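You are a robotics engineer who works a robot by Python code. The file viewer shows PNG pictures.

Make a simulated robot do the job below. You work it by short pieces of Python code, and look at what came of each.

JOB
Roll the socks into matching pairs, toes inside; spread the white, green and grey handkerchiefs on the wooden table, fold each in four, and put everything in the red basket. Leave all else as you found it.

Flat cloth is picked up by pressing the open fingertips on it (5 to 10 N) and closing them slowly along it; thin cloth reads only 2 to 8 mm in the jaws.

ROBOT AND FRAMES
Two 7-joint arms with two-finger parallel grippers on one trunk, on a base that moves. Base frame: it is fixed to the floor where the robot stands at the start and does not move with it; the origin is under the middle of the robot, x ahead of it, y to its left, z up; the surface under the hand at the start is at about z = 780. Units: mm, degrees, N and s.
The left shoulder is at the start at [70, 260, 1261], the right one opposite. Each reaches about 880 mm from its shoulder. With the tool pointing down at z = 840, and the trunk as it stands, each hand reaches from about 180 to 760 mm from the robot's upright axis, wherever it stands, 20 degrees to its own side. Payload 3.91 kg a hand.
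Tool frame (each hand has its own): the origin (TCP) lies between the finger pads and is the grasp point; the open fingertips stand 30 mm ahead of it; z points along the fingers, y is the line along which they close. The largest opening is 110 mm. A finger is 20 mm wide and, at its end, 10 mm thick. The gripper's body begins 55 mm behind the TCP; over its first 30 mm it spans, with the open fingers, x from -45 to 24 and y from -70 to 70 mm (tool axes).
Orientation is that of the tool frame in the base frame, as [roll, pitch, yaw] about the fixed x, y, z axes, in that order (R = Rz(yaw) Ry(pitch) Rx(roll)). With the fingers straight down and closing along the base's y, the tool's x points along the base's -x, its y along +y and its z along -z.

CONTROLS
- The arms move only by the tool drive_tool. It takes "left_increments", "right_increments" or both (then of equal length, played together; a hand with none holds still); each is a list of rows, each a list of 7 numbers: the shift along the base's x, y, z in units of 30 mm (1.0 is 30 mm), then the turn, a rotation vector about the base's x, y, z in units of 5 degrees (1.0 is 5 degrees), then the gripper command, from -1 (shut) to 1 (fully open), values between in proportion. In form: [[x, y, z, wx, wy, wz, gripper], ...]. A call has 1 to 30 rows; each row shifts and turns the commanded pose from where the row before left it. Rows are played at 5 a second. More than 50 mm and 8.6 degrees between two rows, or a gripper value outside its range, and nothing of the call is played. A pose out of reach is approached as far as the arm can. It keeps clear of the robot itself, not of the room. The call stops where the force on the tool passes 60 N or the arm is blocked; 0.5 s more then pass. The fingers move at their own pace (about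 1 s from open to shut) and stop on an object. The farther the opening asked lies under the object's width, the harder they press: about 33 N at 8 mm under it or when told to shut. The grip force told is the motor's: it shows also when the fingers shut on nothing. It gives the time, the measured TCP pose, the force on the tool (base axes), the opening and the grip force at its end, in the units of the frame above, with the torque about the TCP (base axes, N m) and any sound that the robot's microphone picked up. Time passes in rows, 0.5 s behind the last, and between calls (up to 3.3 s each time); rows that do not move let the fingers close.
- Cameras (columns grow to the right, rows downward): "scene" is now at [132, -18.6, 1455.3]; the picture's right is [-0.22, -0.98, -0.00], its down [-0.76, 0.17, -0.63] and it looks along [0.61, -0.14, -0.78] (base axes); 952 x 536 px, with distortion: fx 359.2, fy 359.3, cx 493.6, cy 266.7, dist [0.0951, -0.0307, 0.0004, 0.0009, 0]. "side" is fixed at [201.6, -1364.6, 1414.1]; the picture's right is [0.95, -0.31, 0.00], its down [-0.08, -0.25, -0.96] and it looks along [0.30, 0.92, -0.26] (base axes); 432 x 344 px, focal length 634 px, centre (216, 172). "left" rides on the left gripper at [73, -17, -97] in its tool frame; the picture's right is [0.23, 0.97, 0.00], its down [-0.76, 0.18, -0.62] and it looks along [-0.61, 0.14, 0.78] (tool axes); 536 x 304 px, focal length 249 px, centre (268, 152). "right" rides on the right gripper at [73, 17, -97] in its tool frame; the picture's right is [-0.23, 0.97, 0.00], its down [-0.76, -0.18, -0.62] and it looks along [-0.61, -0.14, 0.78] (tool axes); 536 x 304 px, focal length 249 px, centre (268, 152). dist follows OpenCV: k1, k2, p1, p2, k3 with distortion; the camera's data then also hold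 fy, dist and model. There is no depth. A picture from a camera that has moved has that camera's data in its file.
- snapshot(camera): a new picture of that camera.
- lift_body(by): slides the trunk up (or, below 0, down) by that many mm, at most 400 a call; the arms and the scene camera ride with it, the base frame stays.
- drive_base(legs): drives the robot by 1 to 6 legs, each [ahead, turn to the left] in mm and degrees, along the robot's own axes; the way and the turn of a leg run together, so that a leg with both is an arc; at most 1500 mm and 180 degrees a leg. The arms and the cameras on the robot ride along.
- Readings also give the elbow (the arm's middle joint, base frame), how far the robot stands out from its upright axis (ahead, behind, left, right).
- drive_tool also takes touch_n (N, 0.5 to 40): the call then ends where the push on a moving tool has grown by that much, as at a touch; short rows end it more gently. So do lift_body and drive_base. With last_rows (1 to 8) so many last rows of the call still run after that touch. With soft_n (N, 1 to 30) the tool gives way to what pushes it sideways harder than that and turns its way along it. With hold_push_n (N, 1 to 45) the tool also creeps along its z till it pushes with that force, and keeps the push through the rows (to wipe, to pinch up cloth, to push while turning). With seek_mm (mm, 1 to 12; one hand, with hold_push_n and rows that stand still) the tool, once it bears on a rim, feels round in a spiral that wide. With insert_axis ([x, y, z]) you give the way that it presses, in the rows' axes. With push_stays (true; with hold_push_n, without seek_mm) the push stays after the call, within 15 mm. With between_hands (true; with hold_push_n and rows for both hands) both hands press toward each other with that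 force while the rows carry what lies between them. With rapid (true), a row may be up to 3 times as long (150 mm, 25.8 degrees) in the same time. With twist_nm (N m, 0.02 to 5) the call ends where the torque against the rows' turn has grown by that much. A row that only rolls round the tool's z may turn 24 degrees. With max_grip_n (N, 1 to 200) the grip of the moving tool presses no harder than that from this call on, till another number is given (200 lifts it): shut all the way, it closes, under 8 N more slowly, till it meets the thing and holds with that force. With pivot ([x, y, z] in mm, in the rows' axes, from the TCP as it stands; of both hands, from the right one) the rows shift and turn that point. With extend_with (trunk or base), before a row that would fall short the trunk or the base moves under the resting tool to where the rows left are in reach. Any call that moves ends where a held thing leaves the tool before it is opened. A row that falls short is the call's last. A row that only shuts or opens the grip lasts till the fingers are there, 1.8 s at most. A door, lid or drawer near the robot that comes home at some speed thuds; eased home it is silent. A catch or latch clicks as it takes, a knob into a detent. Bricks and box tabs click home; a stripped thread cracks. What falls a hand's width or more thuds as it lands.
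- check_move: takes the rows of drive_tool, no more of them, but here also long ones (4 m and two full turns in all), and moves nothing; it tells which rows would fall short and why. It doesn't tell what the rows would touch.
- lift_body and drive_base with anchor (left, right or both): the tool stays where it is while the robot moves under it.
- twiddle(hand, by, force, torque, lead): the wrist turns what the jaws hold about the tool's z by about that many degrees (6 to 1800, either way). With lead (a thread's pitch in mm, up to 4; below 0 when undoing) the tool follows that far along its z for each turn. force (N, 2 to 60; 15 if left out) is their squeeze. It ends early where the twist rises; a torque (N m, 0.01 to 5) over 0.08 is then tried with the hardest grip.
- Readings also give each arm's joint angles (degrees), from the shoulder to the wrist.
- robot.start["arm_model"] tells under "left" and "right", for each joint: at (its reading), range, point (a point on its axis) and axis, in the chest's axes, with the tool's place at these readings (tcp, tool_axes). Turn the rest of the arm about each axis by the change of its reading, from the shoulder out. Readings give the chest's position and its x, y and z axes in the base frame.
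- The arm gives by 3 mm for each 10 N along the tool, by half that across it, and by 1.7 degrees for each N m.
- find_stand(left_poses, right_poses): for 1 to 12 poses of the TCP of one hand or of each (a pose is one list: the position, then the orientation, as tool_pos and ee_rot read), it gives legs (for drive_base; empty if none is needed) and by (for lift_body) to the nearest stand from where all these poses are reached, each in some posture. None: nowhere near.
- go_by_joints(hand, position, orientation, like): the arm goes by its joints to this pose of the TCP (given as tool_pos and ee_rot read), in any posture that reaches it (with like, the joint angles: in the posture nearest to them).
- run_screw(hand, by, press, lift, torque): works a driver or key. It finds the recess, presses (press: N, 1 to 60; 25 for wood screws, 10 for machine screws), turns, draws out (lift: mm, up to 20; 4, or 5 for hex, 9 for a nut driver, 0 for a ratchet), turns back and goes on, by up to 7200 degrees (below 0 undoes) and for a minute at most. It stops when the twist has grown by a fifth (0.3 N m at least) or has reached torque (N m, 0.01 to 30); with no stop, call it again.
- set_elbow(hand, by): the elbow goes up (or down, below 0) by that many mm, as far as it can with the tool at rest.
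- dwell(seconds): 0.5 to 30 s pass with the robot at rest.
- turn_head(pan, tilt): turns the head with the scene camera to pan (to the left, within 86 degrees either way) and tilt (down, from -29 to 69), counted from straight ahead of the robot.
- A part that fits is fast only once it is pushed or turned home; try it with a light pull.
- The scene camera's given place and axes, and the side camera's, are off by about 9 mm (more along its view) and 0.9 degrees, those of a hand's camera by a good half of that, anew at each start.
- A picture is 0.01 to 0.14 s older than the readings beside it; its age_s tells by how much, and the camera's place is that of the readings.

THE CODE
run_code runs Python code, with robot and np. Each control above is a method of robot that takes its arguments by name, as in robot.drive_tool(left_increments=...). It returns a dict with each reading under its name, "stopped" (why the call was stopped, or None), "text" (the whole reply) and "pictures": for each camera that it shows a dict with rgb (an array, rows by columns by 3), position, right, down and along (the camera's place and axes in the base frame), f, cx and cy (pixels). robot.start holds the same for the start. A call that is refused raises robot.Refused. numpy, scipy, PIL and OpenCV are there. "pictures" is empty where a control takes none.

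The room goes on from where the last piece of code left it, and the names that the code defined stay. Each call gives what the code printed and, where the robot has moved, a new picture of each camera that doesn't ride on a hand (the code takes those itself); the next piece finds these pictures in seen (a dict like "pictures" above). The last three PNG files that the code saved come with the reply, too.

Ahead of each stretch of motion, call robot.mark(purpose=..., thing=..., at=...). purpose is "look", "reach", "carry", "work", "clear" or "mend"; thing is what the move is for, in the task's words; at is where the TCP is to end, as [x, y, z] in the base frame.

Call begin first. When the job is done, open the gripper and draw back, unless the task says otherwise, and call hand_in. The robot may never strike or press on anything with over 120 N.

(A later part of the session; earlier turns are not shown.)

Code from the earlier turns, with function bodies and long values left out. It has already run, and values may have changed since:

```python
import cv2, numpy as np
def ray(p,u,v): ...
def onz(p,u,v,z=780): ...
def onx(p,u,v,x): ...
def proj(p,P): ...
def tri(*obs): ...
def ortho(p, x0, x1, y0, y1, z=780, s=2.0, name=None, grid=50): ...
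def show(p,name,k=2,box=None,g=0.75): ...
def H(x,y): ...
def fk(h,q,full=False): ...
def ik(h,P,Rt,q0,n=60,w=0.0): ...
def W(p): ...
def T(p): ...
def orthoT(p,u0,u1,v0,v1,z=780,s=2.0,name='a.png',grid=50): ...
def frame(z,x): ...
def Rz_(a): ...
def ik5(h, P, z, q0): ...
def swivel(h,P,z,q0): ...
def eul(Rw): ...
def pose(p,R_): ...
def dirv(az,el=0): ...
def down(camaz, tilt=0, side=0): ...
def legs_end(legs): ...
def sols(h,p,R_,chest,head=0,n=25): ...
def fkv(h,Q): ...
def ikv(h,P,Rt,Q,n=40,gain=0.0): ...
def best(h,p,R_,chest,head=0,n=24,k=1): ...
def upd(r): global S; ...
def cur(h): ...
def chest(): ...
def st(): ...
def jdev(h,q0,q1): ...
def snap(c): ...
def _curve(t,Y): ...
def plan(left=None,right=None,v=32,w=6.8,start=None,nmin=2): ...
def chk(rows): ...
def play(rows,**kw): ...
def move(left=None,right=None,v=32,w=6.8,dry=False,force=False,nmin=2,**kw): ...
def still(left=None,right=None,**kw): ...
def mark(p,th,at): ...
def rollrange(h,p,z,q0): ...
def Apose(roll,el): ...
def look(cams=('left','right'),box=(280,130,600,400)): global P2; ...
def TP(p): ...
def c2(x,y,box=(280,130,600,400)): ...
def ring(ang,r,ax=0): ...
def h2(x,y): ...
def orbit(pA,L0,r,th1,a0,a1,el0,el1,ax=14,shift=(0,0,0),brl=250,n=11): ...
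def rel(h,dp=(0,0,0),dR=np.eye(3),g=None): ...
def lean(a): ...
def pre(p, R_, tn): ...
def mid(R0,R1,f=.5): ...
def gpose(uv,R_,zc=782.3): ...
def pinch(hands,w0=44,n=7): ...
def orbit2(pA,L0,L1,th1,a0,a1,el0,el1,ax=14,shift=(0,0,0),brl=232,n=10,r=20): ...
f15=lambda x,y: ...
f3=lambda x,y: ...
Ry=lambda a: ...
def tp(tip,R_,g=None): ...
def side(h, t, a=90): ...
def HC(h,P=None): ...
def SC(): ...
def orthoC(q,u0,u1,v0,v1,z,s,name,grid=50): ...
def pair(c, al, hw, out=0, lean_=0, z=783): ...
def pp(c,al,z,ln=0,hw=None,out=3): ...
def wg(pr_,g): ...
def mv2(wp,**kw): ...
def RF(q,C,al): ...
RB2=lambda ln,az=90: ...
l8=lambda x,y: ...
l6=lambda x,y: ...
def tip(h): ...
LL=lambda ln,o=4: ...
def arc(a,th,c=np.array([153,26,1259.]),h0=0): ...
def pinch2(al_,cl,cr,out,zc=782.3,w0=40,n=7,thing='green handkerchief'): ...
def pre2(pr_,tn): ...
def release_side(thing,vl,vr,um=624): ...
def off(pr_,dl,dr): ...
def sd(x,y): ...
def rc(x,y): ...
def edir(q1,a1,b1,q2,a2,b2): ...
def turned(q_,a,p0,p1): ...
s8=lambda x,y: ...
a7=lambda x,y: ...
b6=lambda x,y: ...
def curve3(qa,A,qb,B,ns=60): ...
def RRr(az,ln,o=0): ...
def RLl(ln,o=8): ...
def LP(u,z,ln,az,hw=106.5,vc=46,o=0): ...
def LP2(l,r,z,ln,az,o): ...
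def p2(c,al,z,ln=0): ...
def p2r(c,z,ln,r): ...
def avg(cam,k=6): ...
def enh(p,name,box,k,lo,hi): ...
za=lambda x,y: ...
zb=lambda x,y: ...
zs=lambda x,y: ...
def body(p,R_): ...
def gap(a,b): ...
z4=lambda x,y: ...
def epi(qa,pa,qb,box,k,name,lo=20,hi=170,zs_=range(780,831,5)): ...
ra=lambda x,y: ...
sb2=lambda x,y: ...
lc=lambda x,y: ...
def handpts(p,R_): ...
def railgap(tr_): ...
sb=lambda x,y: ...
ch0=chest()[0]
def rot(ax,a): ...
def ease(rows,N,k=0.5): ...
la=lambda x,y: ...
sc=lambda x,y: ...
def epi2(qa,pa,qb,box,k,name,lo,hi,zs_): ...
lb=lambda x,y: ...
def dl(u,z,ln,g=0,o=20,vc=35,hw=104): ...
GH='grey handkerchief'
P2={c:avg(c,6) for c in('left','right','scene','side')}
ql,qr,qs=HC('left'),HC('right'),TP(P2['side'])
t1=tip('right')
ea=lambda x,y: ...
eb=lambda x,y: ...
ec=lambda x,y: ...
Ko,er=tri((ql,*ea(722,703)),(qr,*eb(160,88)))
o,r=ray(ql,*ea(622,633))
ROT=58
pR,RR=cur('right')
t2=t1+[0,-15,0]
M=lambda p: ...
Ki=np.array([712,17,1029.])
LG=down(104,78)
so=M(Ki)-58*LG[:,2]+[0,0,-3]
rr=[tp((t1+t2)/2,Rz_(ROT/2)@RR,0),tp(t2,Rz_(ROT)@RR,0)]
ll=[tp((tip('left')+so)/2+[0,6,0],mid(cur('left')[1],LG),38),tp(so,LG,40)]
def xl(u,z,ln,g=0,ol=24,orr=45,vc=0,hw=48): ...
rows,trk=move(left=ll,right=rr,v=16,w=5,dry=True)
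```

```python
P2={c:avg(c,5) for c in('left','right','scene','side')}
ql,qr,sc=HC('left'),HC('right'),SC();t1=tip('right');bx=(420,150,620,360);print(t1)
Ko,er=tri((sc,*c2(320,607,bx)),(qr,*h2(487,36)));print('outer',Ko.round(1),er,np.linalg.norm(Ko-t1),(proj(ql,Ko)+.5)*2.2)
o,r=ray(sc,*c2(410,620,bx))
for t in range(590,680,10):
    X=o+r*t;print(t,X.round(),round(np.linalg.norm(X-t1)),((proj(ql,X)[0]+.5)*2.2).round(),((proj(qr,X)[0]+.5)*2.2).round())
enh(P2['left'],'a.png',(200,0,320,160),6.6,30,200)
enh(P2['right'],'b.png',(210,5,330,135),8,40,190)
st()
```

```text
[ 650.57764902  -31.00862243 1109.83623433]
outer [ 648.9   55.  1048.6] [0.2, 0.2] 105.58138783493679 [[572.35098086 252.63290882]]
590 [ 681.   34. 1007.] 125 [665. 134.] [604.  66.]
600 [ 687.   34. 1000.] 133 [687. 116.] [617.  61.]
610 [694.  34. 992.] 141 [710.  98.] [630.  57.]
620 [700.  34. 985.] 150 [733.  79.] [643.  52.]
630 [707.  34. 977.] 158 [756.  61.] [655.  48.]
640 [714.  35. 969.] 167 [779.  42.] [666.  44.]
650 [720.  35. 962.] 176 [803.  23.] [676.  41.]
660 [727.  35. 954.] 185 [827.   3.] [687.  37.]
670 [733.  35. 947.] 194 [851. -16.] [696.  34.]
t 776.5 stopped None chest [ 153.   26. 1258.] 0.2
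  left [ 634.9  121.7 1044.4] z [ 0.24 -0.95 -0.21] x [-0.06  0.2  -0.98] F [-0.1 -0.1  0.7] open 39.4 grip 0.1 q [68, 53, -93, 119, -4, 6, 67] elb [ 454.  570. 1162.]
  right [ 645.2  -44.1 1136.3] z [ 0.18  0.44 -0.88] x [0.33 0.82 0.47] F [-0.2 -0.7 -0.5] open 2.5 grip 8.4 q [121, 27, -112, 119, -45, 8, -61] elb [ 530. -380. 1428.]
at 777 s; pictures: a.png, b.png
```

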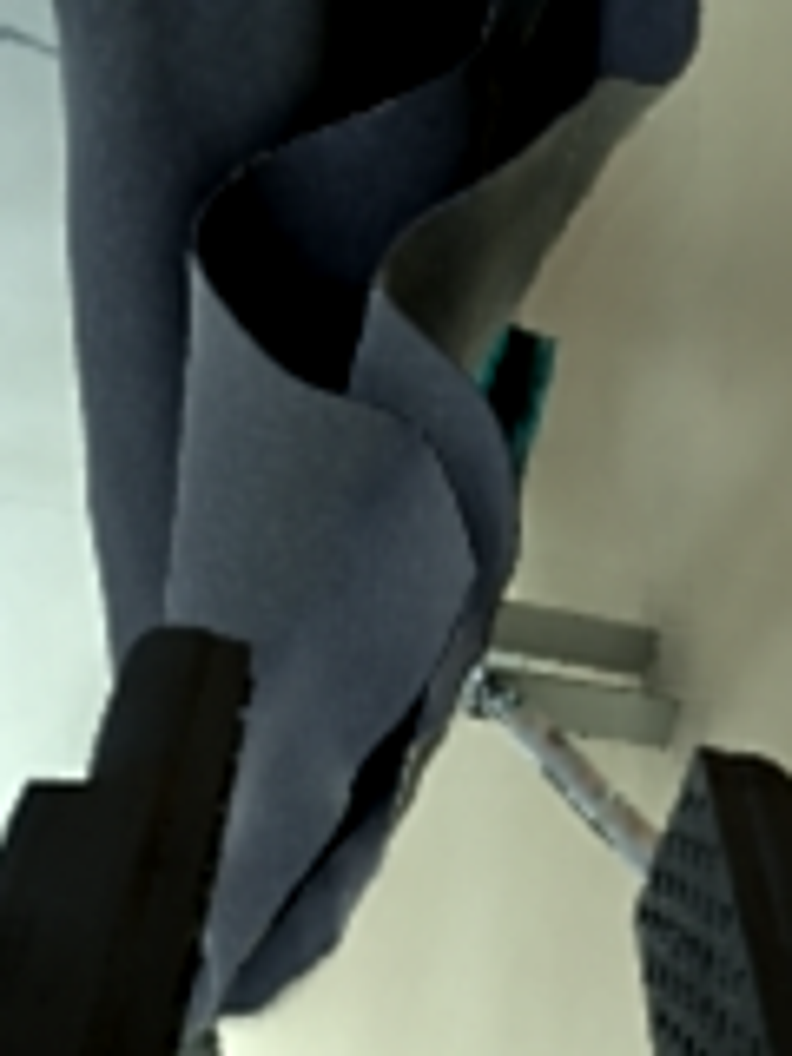

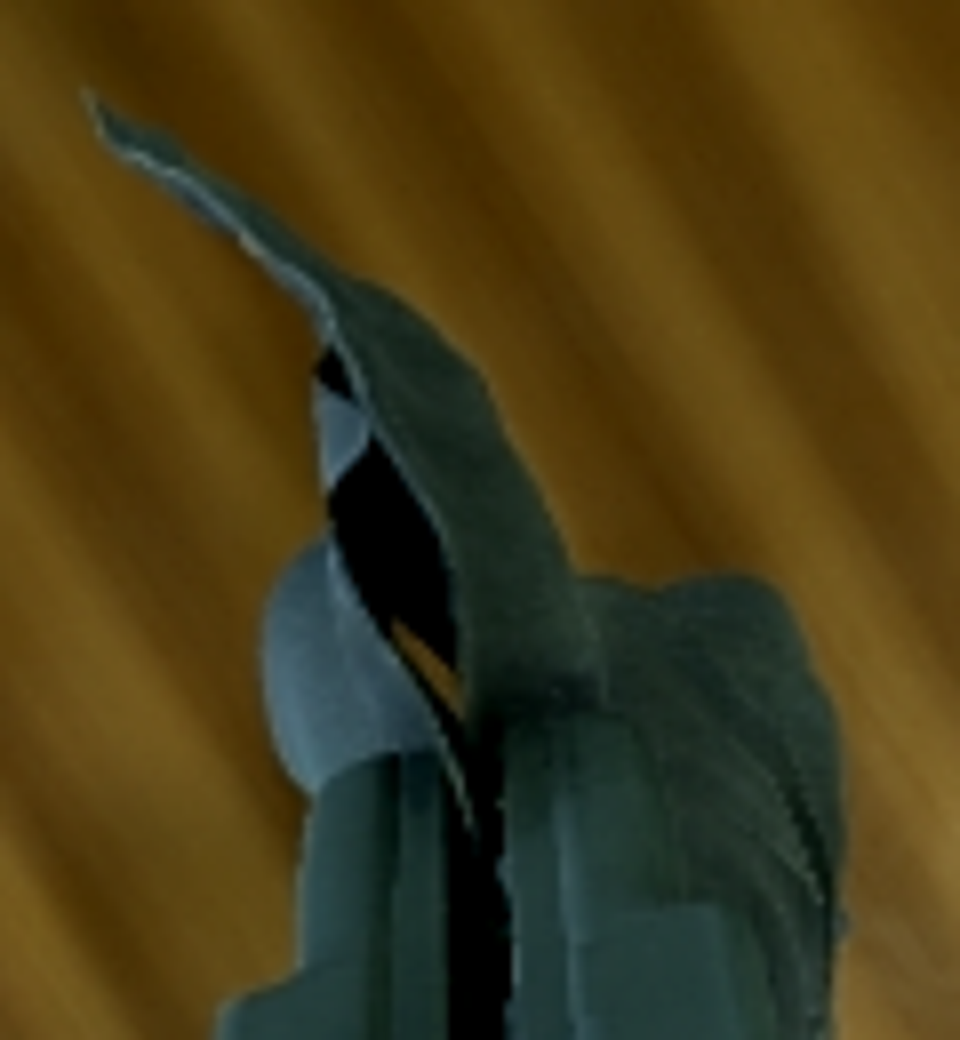

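```python
Ki,er=tri((sc,*c2(410,620,bx)),(ql,200+475/6.6,575/6.6));print(Ki.round(1),er)
LG=cur('left')[1];tg=np.array([654.,36,1053])
mark('mend',GH,tg-30*LG[:,2])
move(left=[tp(tg-30*LG[:,2],LG,36),tp(tg-6*LG[:,2],LG,30),tp(tg,LG,22)],v=11)
st();look(('left','right'),box=(440,180,580,320))
p,R_=cur('left');print((R_.T@(Ko-tip('left'))).round(1),(R_.T@(Ki-tip('left'))).round(1))
```

```text
[ 660.9   33.4 1031.2] [0.8, 0.8]
  > left joints allow a turn about the tool's z of: [240.0, -100.0]
t 778.5 stopped None chest [ 153.   26. 1258.] 0.2
  left [ 646.5   64.6 1059.3] z [ 0.24 -0.95 -0.21] x [-0.05  0.2  -0.98] F [-0.3  0.1  0.5] open 22.3 grip 0.1 q [69, 44, -91, 118, -6, 0, 69] elb [ 492.  531. 1155.]
  right [ 645.2  -44.1 1136.3] z [ 0.18  0.44 -0.88] x [0.33 0.82 0.47] F [ 0.  -0.7 -0.5] open 2.5 grip 8.2 q [121, 27, -112, 119, -45, 8, -61] elb [ 530. -380. 1428.]
[  8.3  -0.  -18.1] [20.4  6.4  8.9]
at 779 s; pictures: scene, side, a.png, b.png, c.png
```

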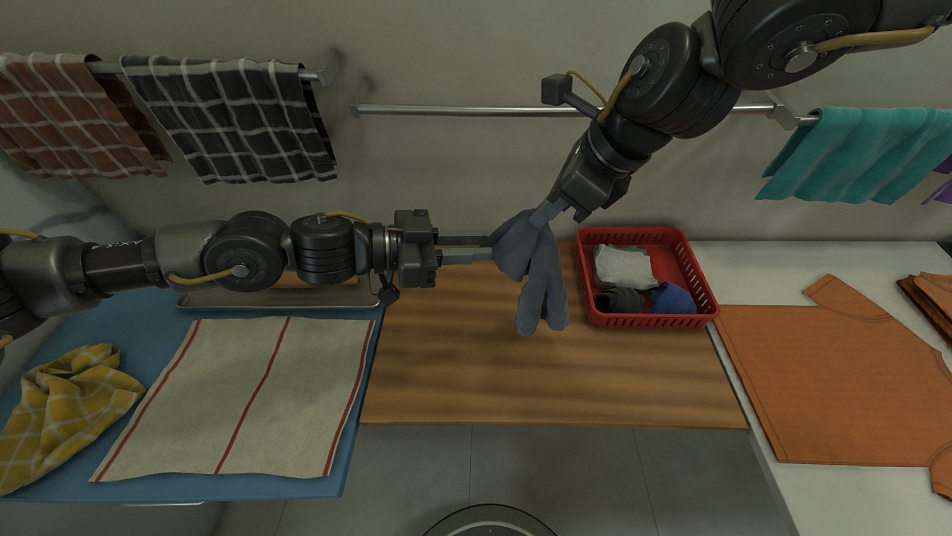

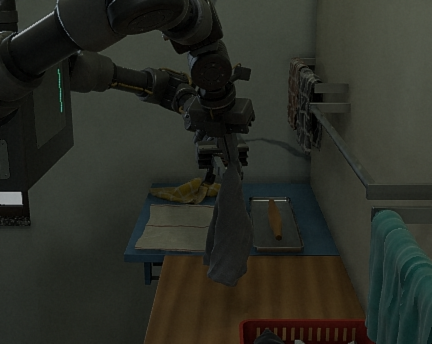

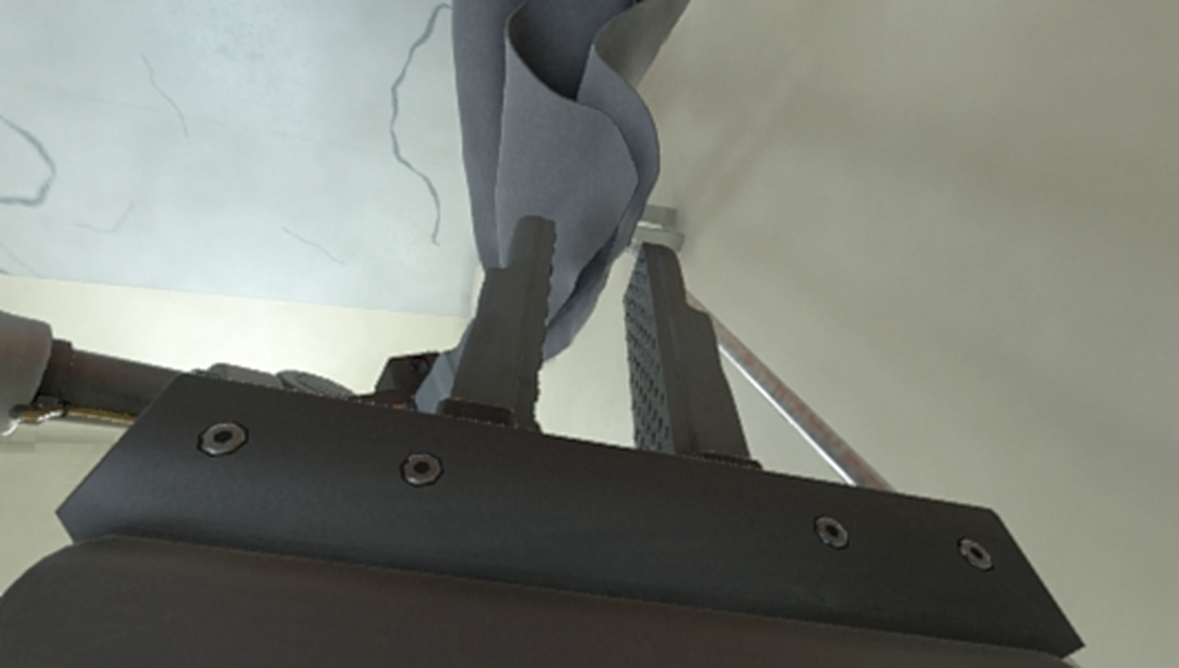

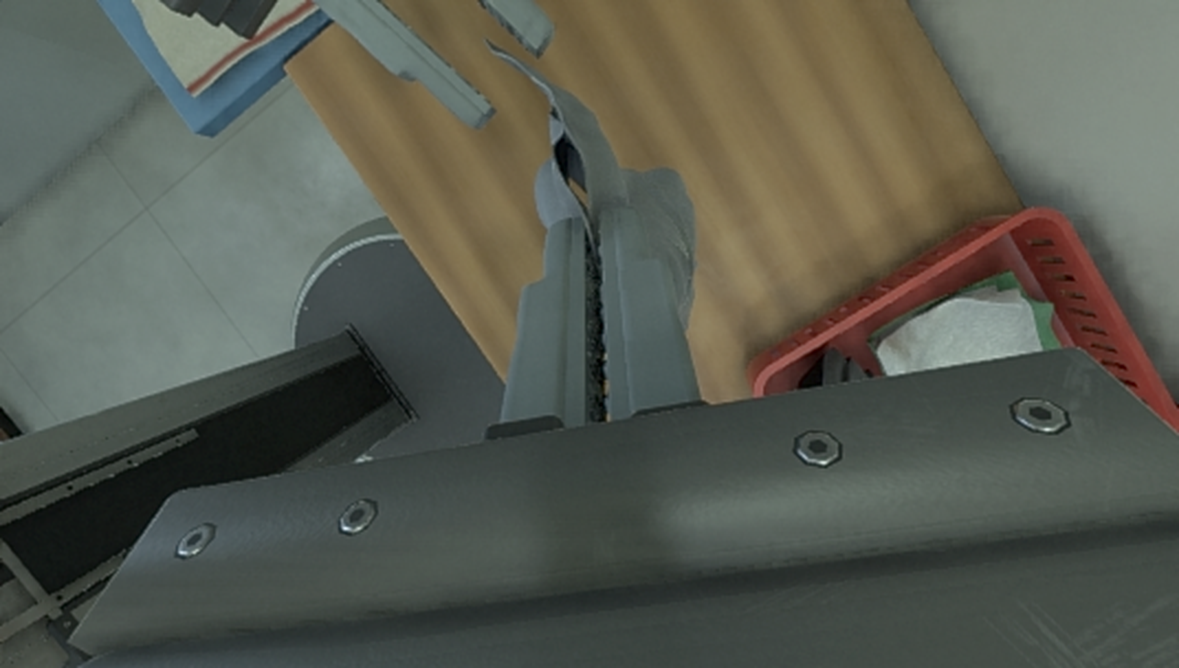

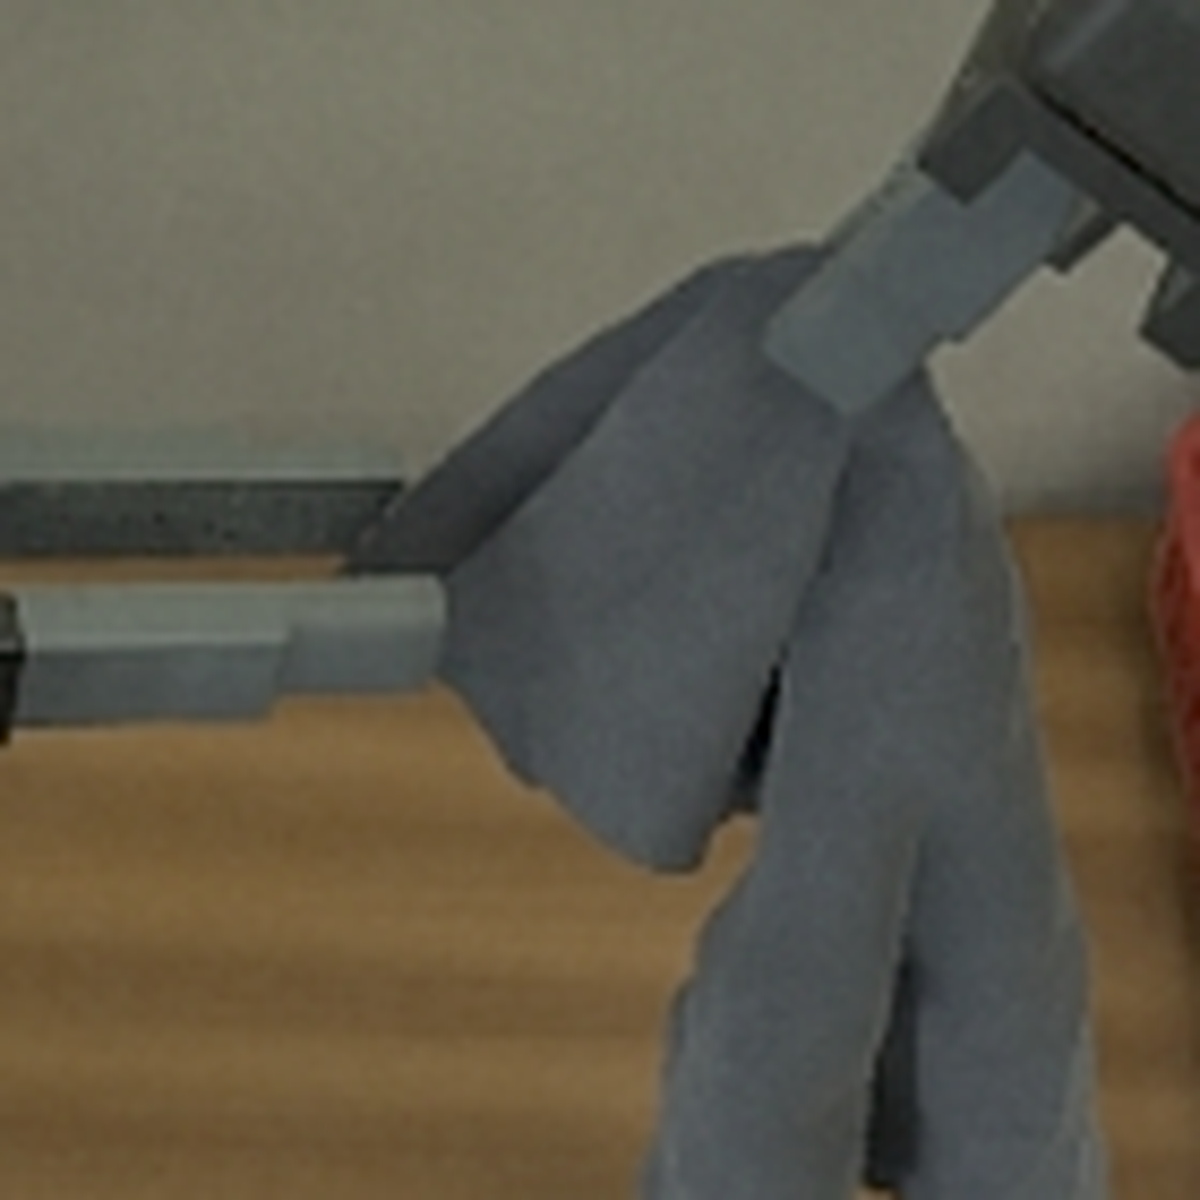

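```python
R_=cur('left')[1];t0=tip('left')
move(left=[tp(t0+R_@[2,1,4],R_,13),tp(t0+R_@[2.5,1,4.5],R_,0)],v=2.5);still(left=[0])
st();look(('left','right'),box=(440,180,580,320))
```

```text
> left joints allow a turn about the tool's z of: [240.0, -100.0]
  > left joints allow a turn about the tool's z of: [240.0, -100.0]
t 780.0 stopped None chest [ 153.   26. 1258.] 0.2
  left [ 648.5   61.1 1056.3] z [ 0.24 -0.95 -0.21] x [-0.05  0.2  -0.98] F [-0.  -0.2  0.9] open 1.9 grip 33.1 q [69, 44, -91, 117, -5, 0, 69] elb [ 495.  527. 1152.]
  right [ 645.2  -44.1 1136.3] z [ 0.18  0.44 -0.88] x [0.33 0.82 0.47] F [-0.2 -0.9 -0.3] open 2.5 grip 8.5 q [121, 27, -112, 119, -45, 8, -61] elb [ 530. -380. 1428.]
at 780 s; pictures: scene, side, a.png, b.png, c.png
```

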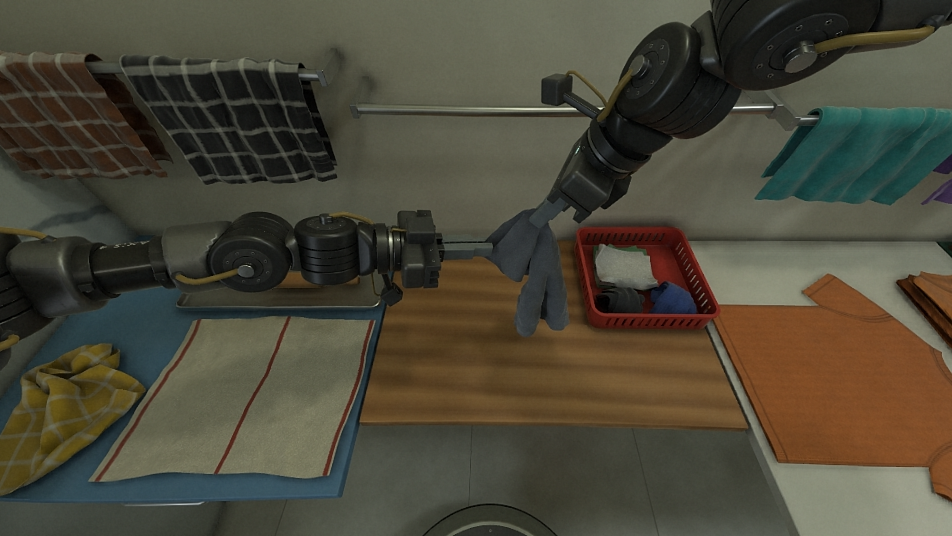

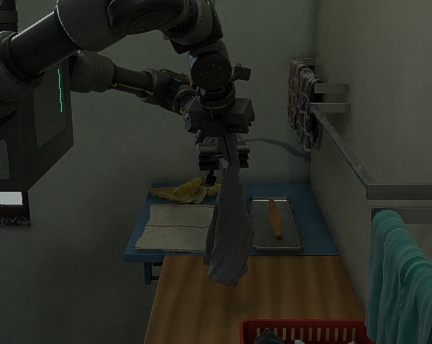

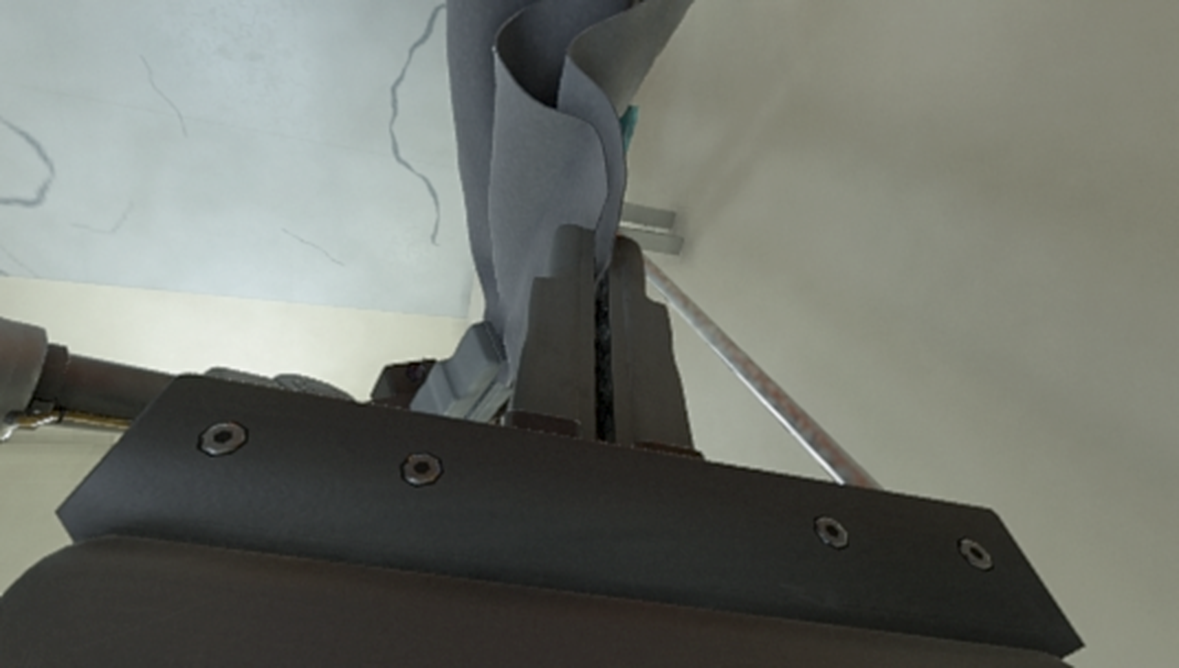

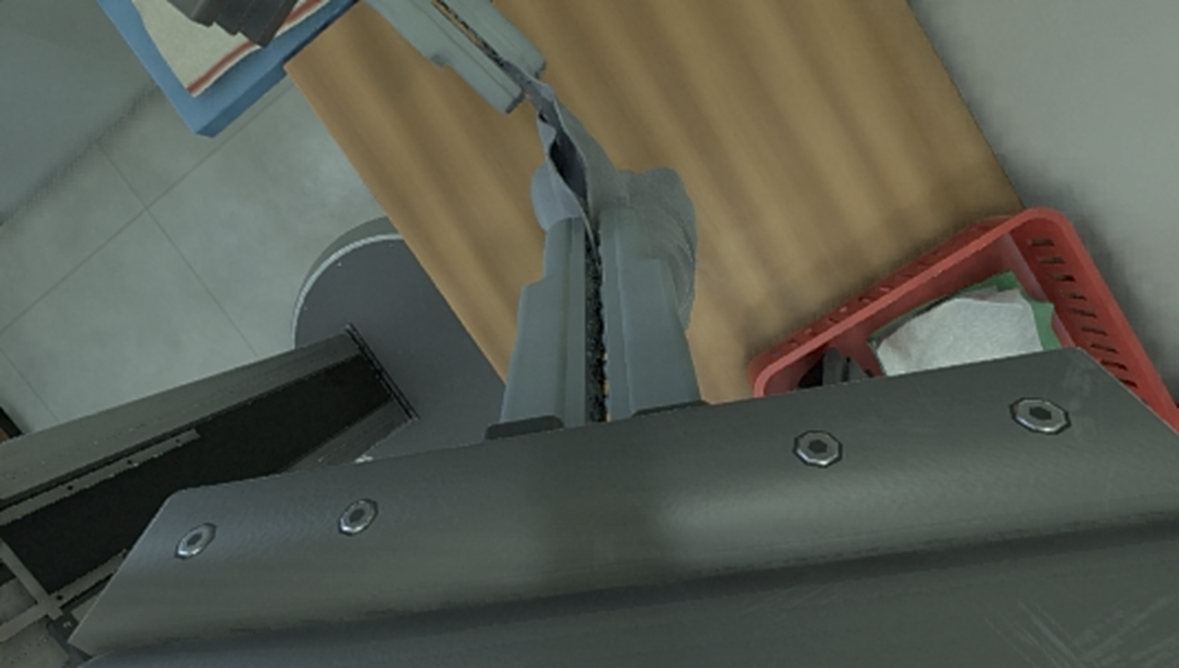

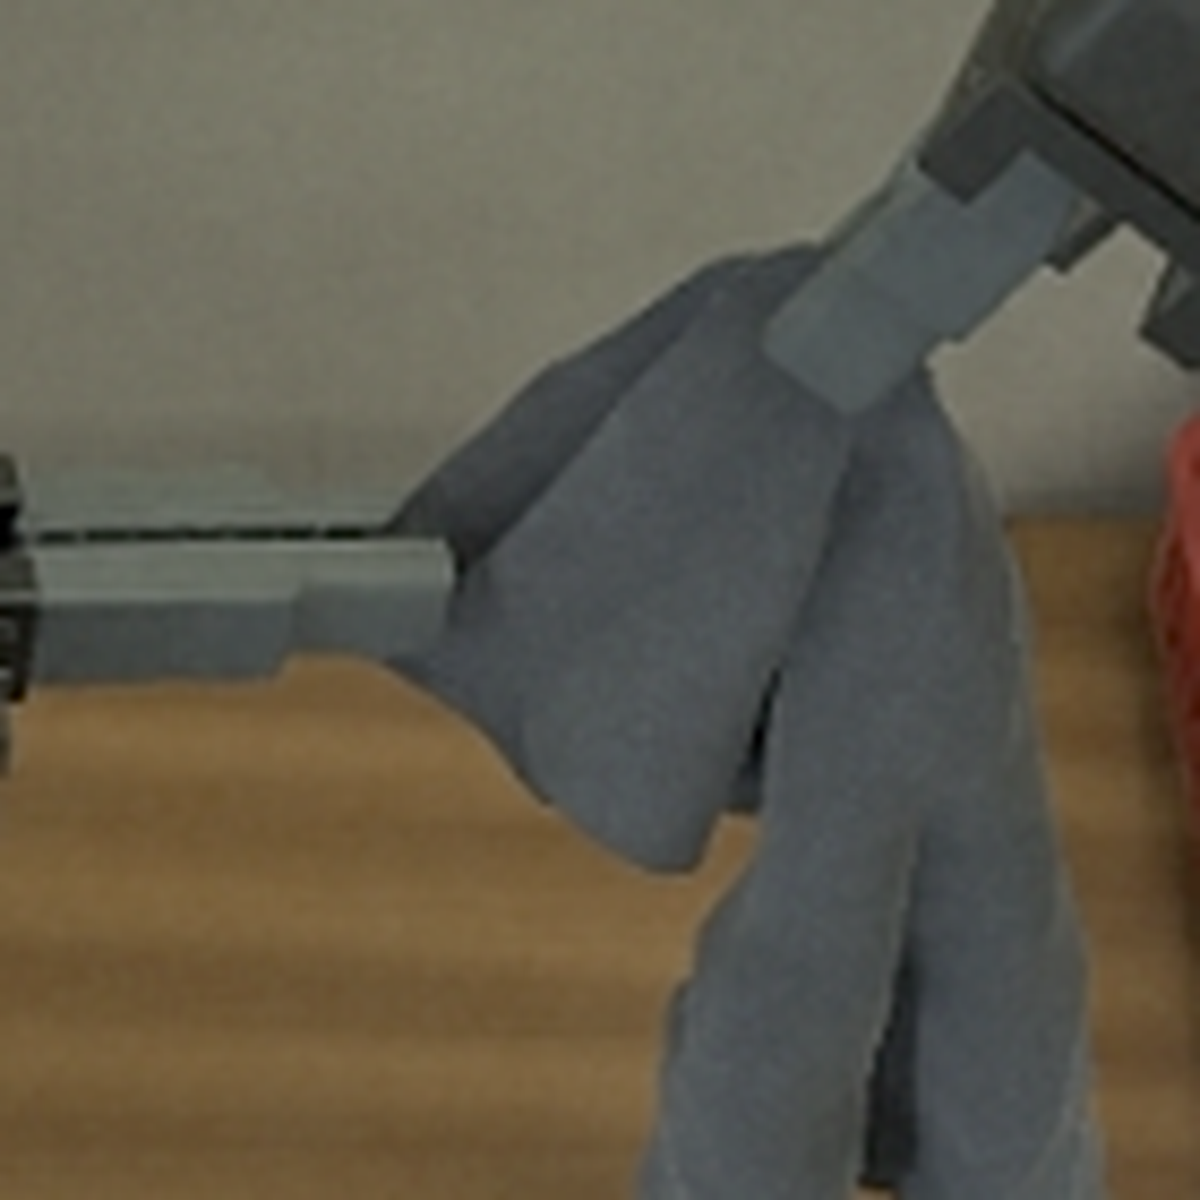

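```python
pL,RL_=cur('left');pR,RR=cur('right');LH=down(90,12);RG=down(78,-74)
ll=[tp((646,48,1098),mid(RL_,LH,.25),0),tp((636,54,1135),mid(RL_,LH,.5),0),tp((624,60,1152),mid(RL_,LH,.7),0),tp((614,62,1160),mid(RL_,LH,.88),0),tp((610,62,1162),LH,0)]
rr=[tp((642,-30,1126),mid(RR,RG,.1),0),tp((632,-30,1142),mid(RR,RG,.2),18),tp((622,-72,1140),mid(RR,RG,.45),30),tp((606,-100,1060),mid(RR,RG,.75),35),tp((595,-95,965),RG,35)]
rows,trk=move(left=ll,right=rr,v=26,w=7,dry=True)
print([float(gap((a,b),(c,d))) for a,b,c,d in zip(trk['left'][0],trk['left'][1],trk['right'][0],trk['right'][1])],railgap(trk['right']),railgap(trk['left']))
print([round(float(np.linalg.norm(a+30*b[:,2]-c-30*d[:,2]))) for a,b,c,d in zip(trk['left'][0],trk['left'][1],trk['right'][0],trk['right'][1])],trk['right'][2].round())
print(best('left',*ll[-1][:2],ch0),best('right',*rr[-1][:2],ch0))
```

```text
rows 15 every row is in reach
[137.9, 131.1, 124.0, 117.8, 112.8, 109.6, 129.2, 159.5, 177.0, 196.8, 217.8, 235.7, 254.6, 276.8, 297.2, 309.6] 130.7 132.4
[87, 85, 83, 83, 83, 84, 102, 131, 145, 161, 178, 192, 207, 225, 242, 252] [ 0.  0.  0.  3. 10. 17. 23. 29. 31. 33. 34. 35. 35. 35. 35. 35.]
(30, [131, 14, -111, 109, -53, 33, 103]) (26, [18, 44, -24, 118, -52, 9, -133])
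at 780 s; pictures: scene, side
```

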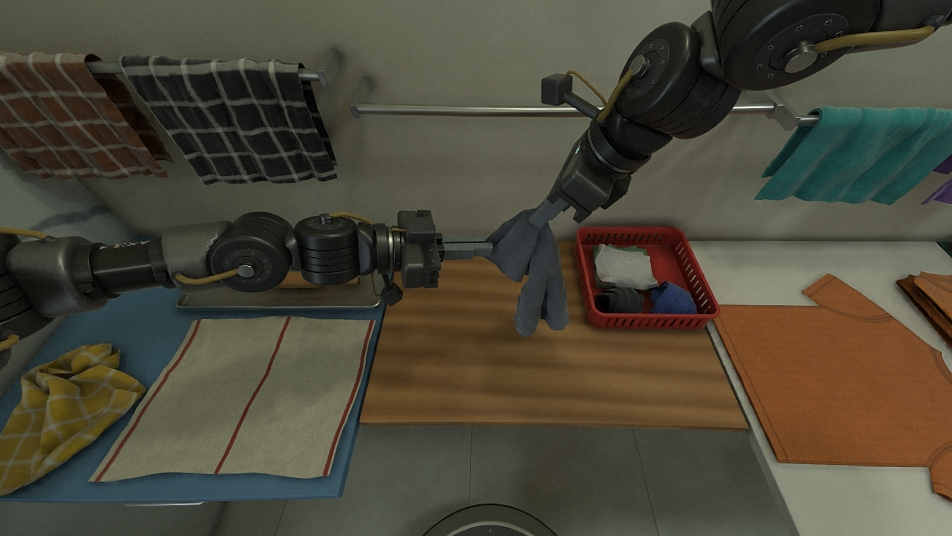

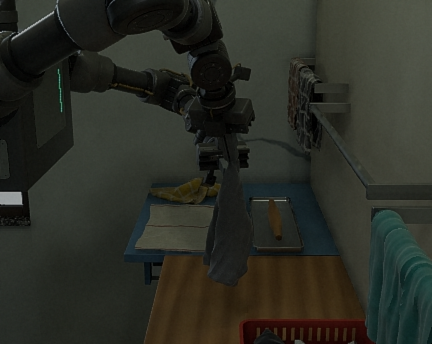

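```python
rr[0]=(rr[0][0],rr[0][1],14);rr[1]=(rr[1][0],rr[1][1],26)
mark('mend',GH,ll[-1][0])
move(left=ll,right=rr,v=24,w=6.5);upd(robot.dwell(seconds=1.0));st();look(('right','side'),box=(380,100,640,400))
```

```text
> left joints allow a turn about the tool's z of: [280.0, -70.0]
  > right joints allow a turn about the tool's z of: [290.0, -50.0]
t 784.7 stopped None chest [ 153.   26. 1257.] 0.2
  left [ 609.9   67.5 1190.6] z [ 0.   -0.21 -0.98] x [-0.    0.98 -0.21] F [-0.2  0.5  0.4] open 1.6 grip 32.8 q [124, 15, -99, 108, -66, 29, 100] elb [ 535.  357. 1460.]
  right [ 588.9 -122.7  973.4] z [ 0.2   0.94 -0.28] x [0.06 0.27 0.96] F [-0.5 -1.2 -0.6] open 34.4 grip 0.1 q [75, 58, -118, 119, 8, 13, -122] elb [ 435. -542. 1185.]
at 785 s; pictures: scene, side, a.png, b.png, c.png
```

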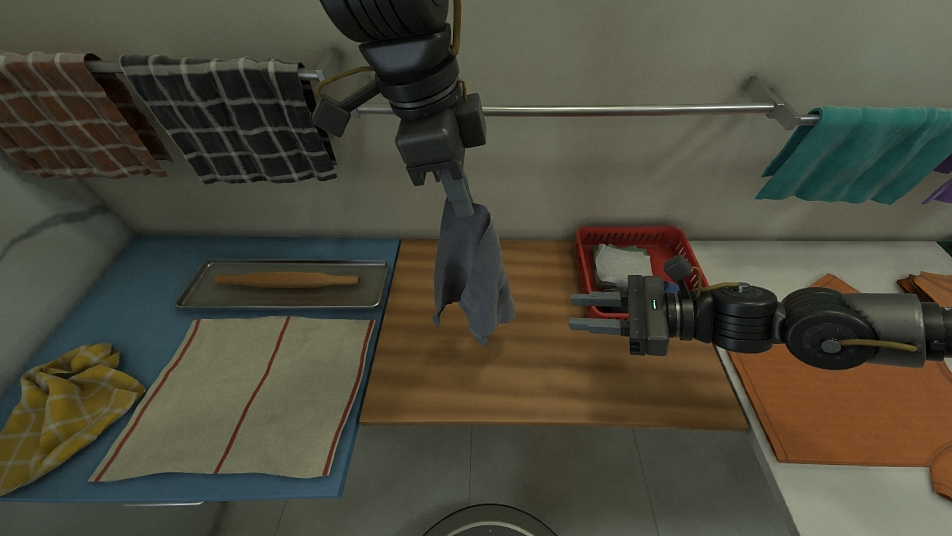

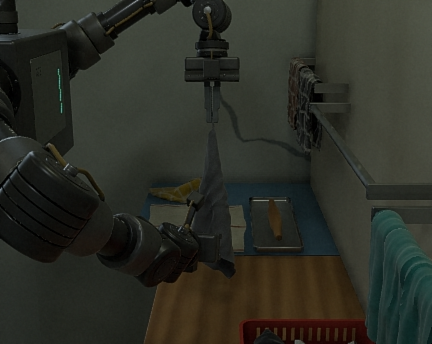

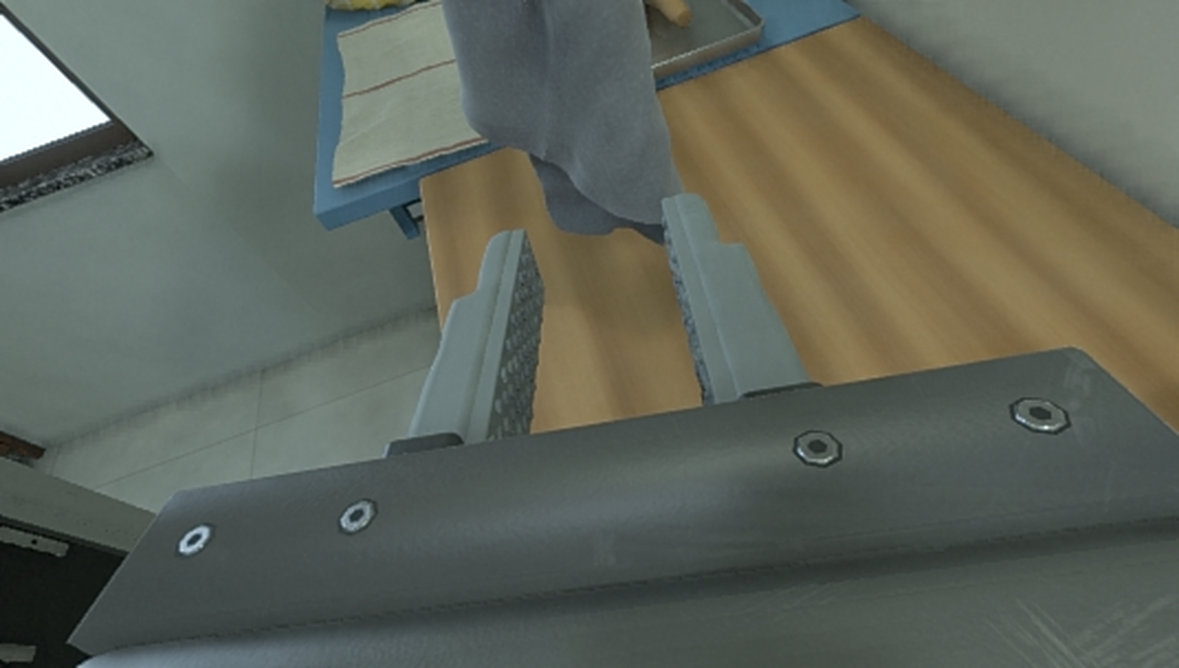

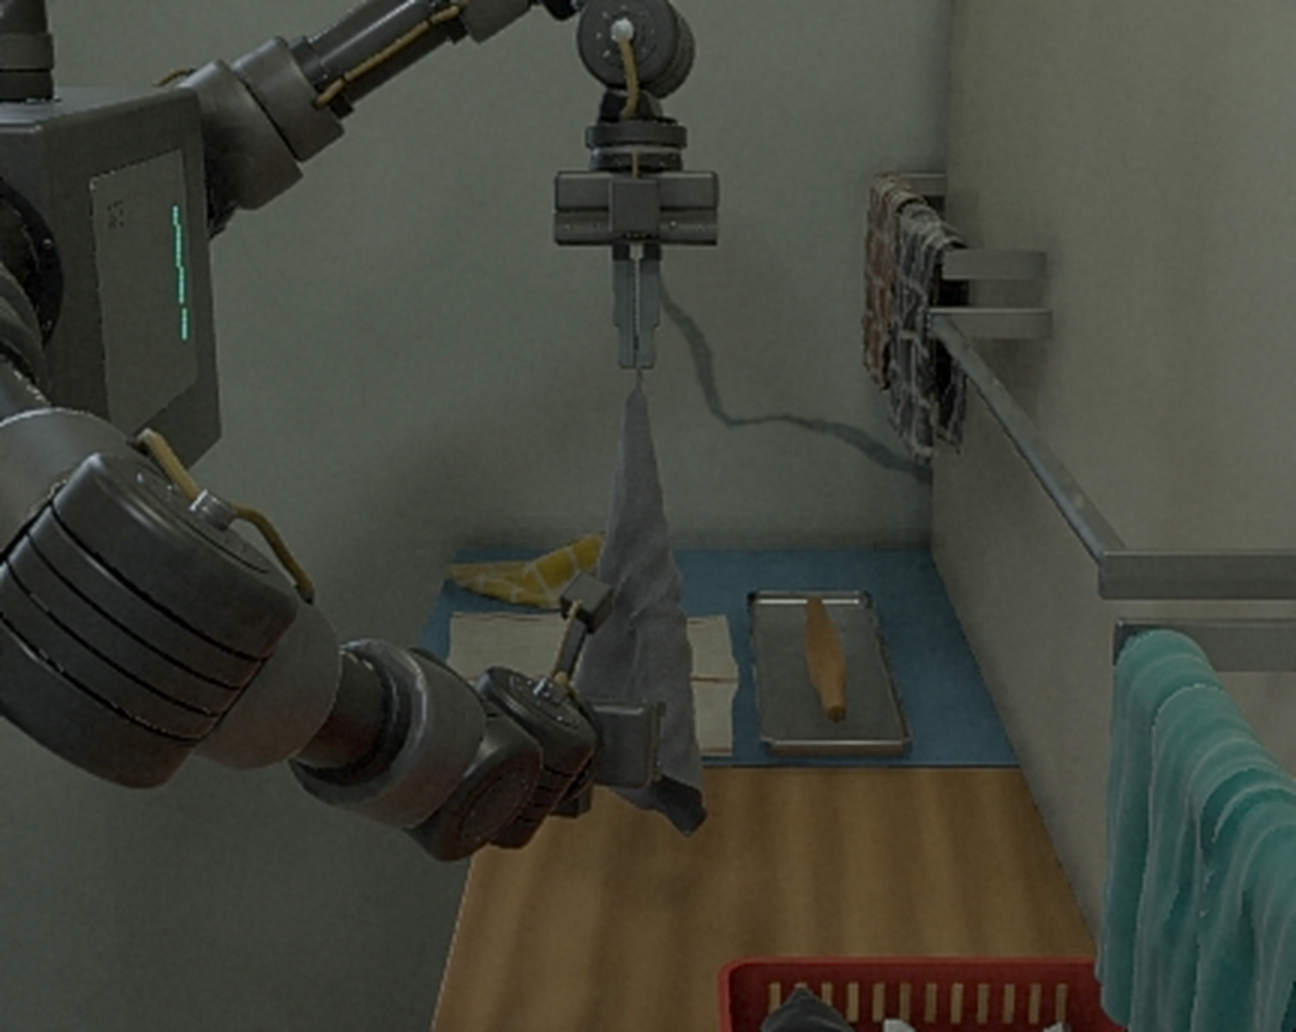

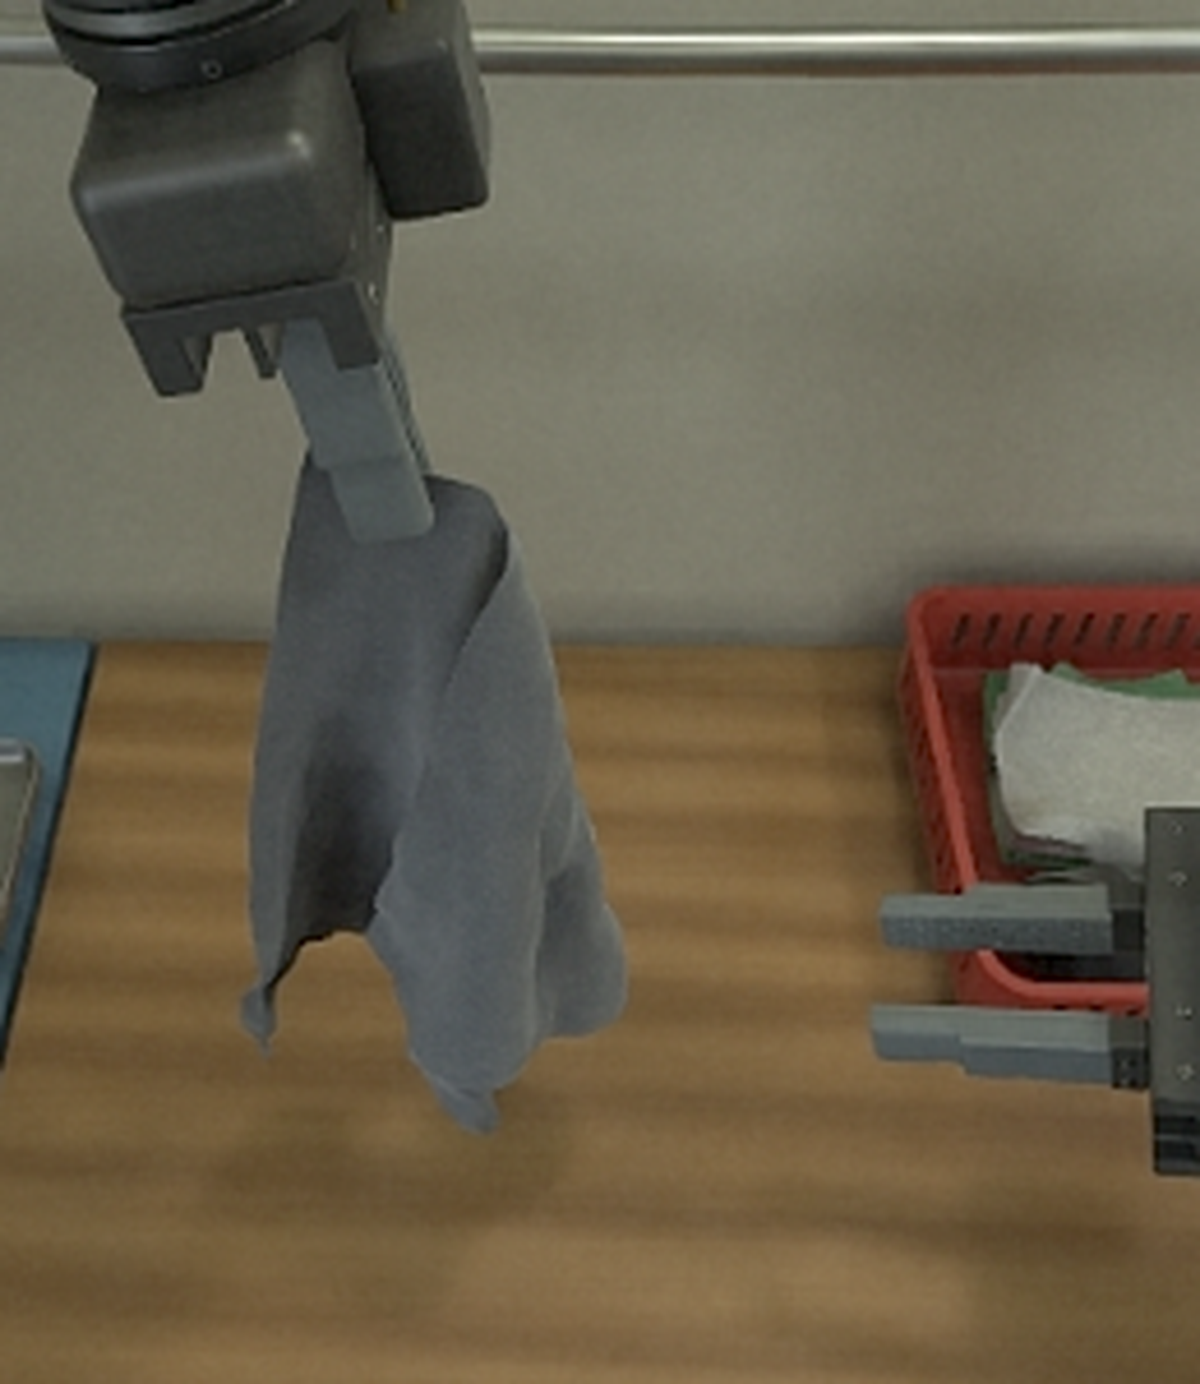

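```python
P2={c:avg(c,8) for c in('left','right','scene','side')}
enh(P2['scene'],'a.png',(420,190,530,355),7,35,125)
enh(P2['left'],'b.png',(190,0,350,160),6.5,30,190)
enh(P2['right'],'c.png',(185,0,335,125),7.5,50,170)
```

```text
at 787 s; pictures: a.png, b.png, c.png
```

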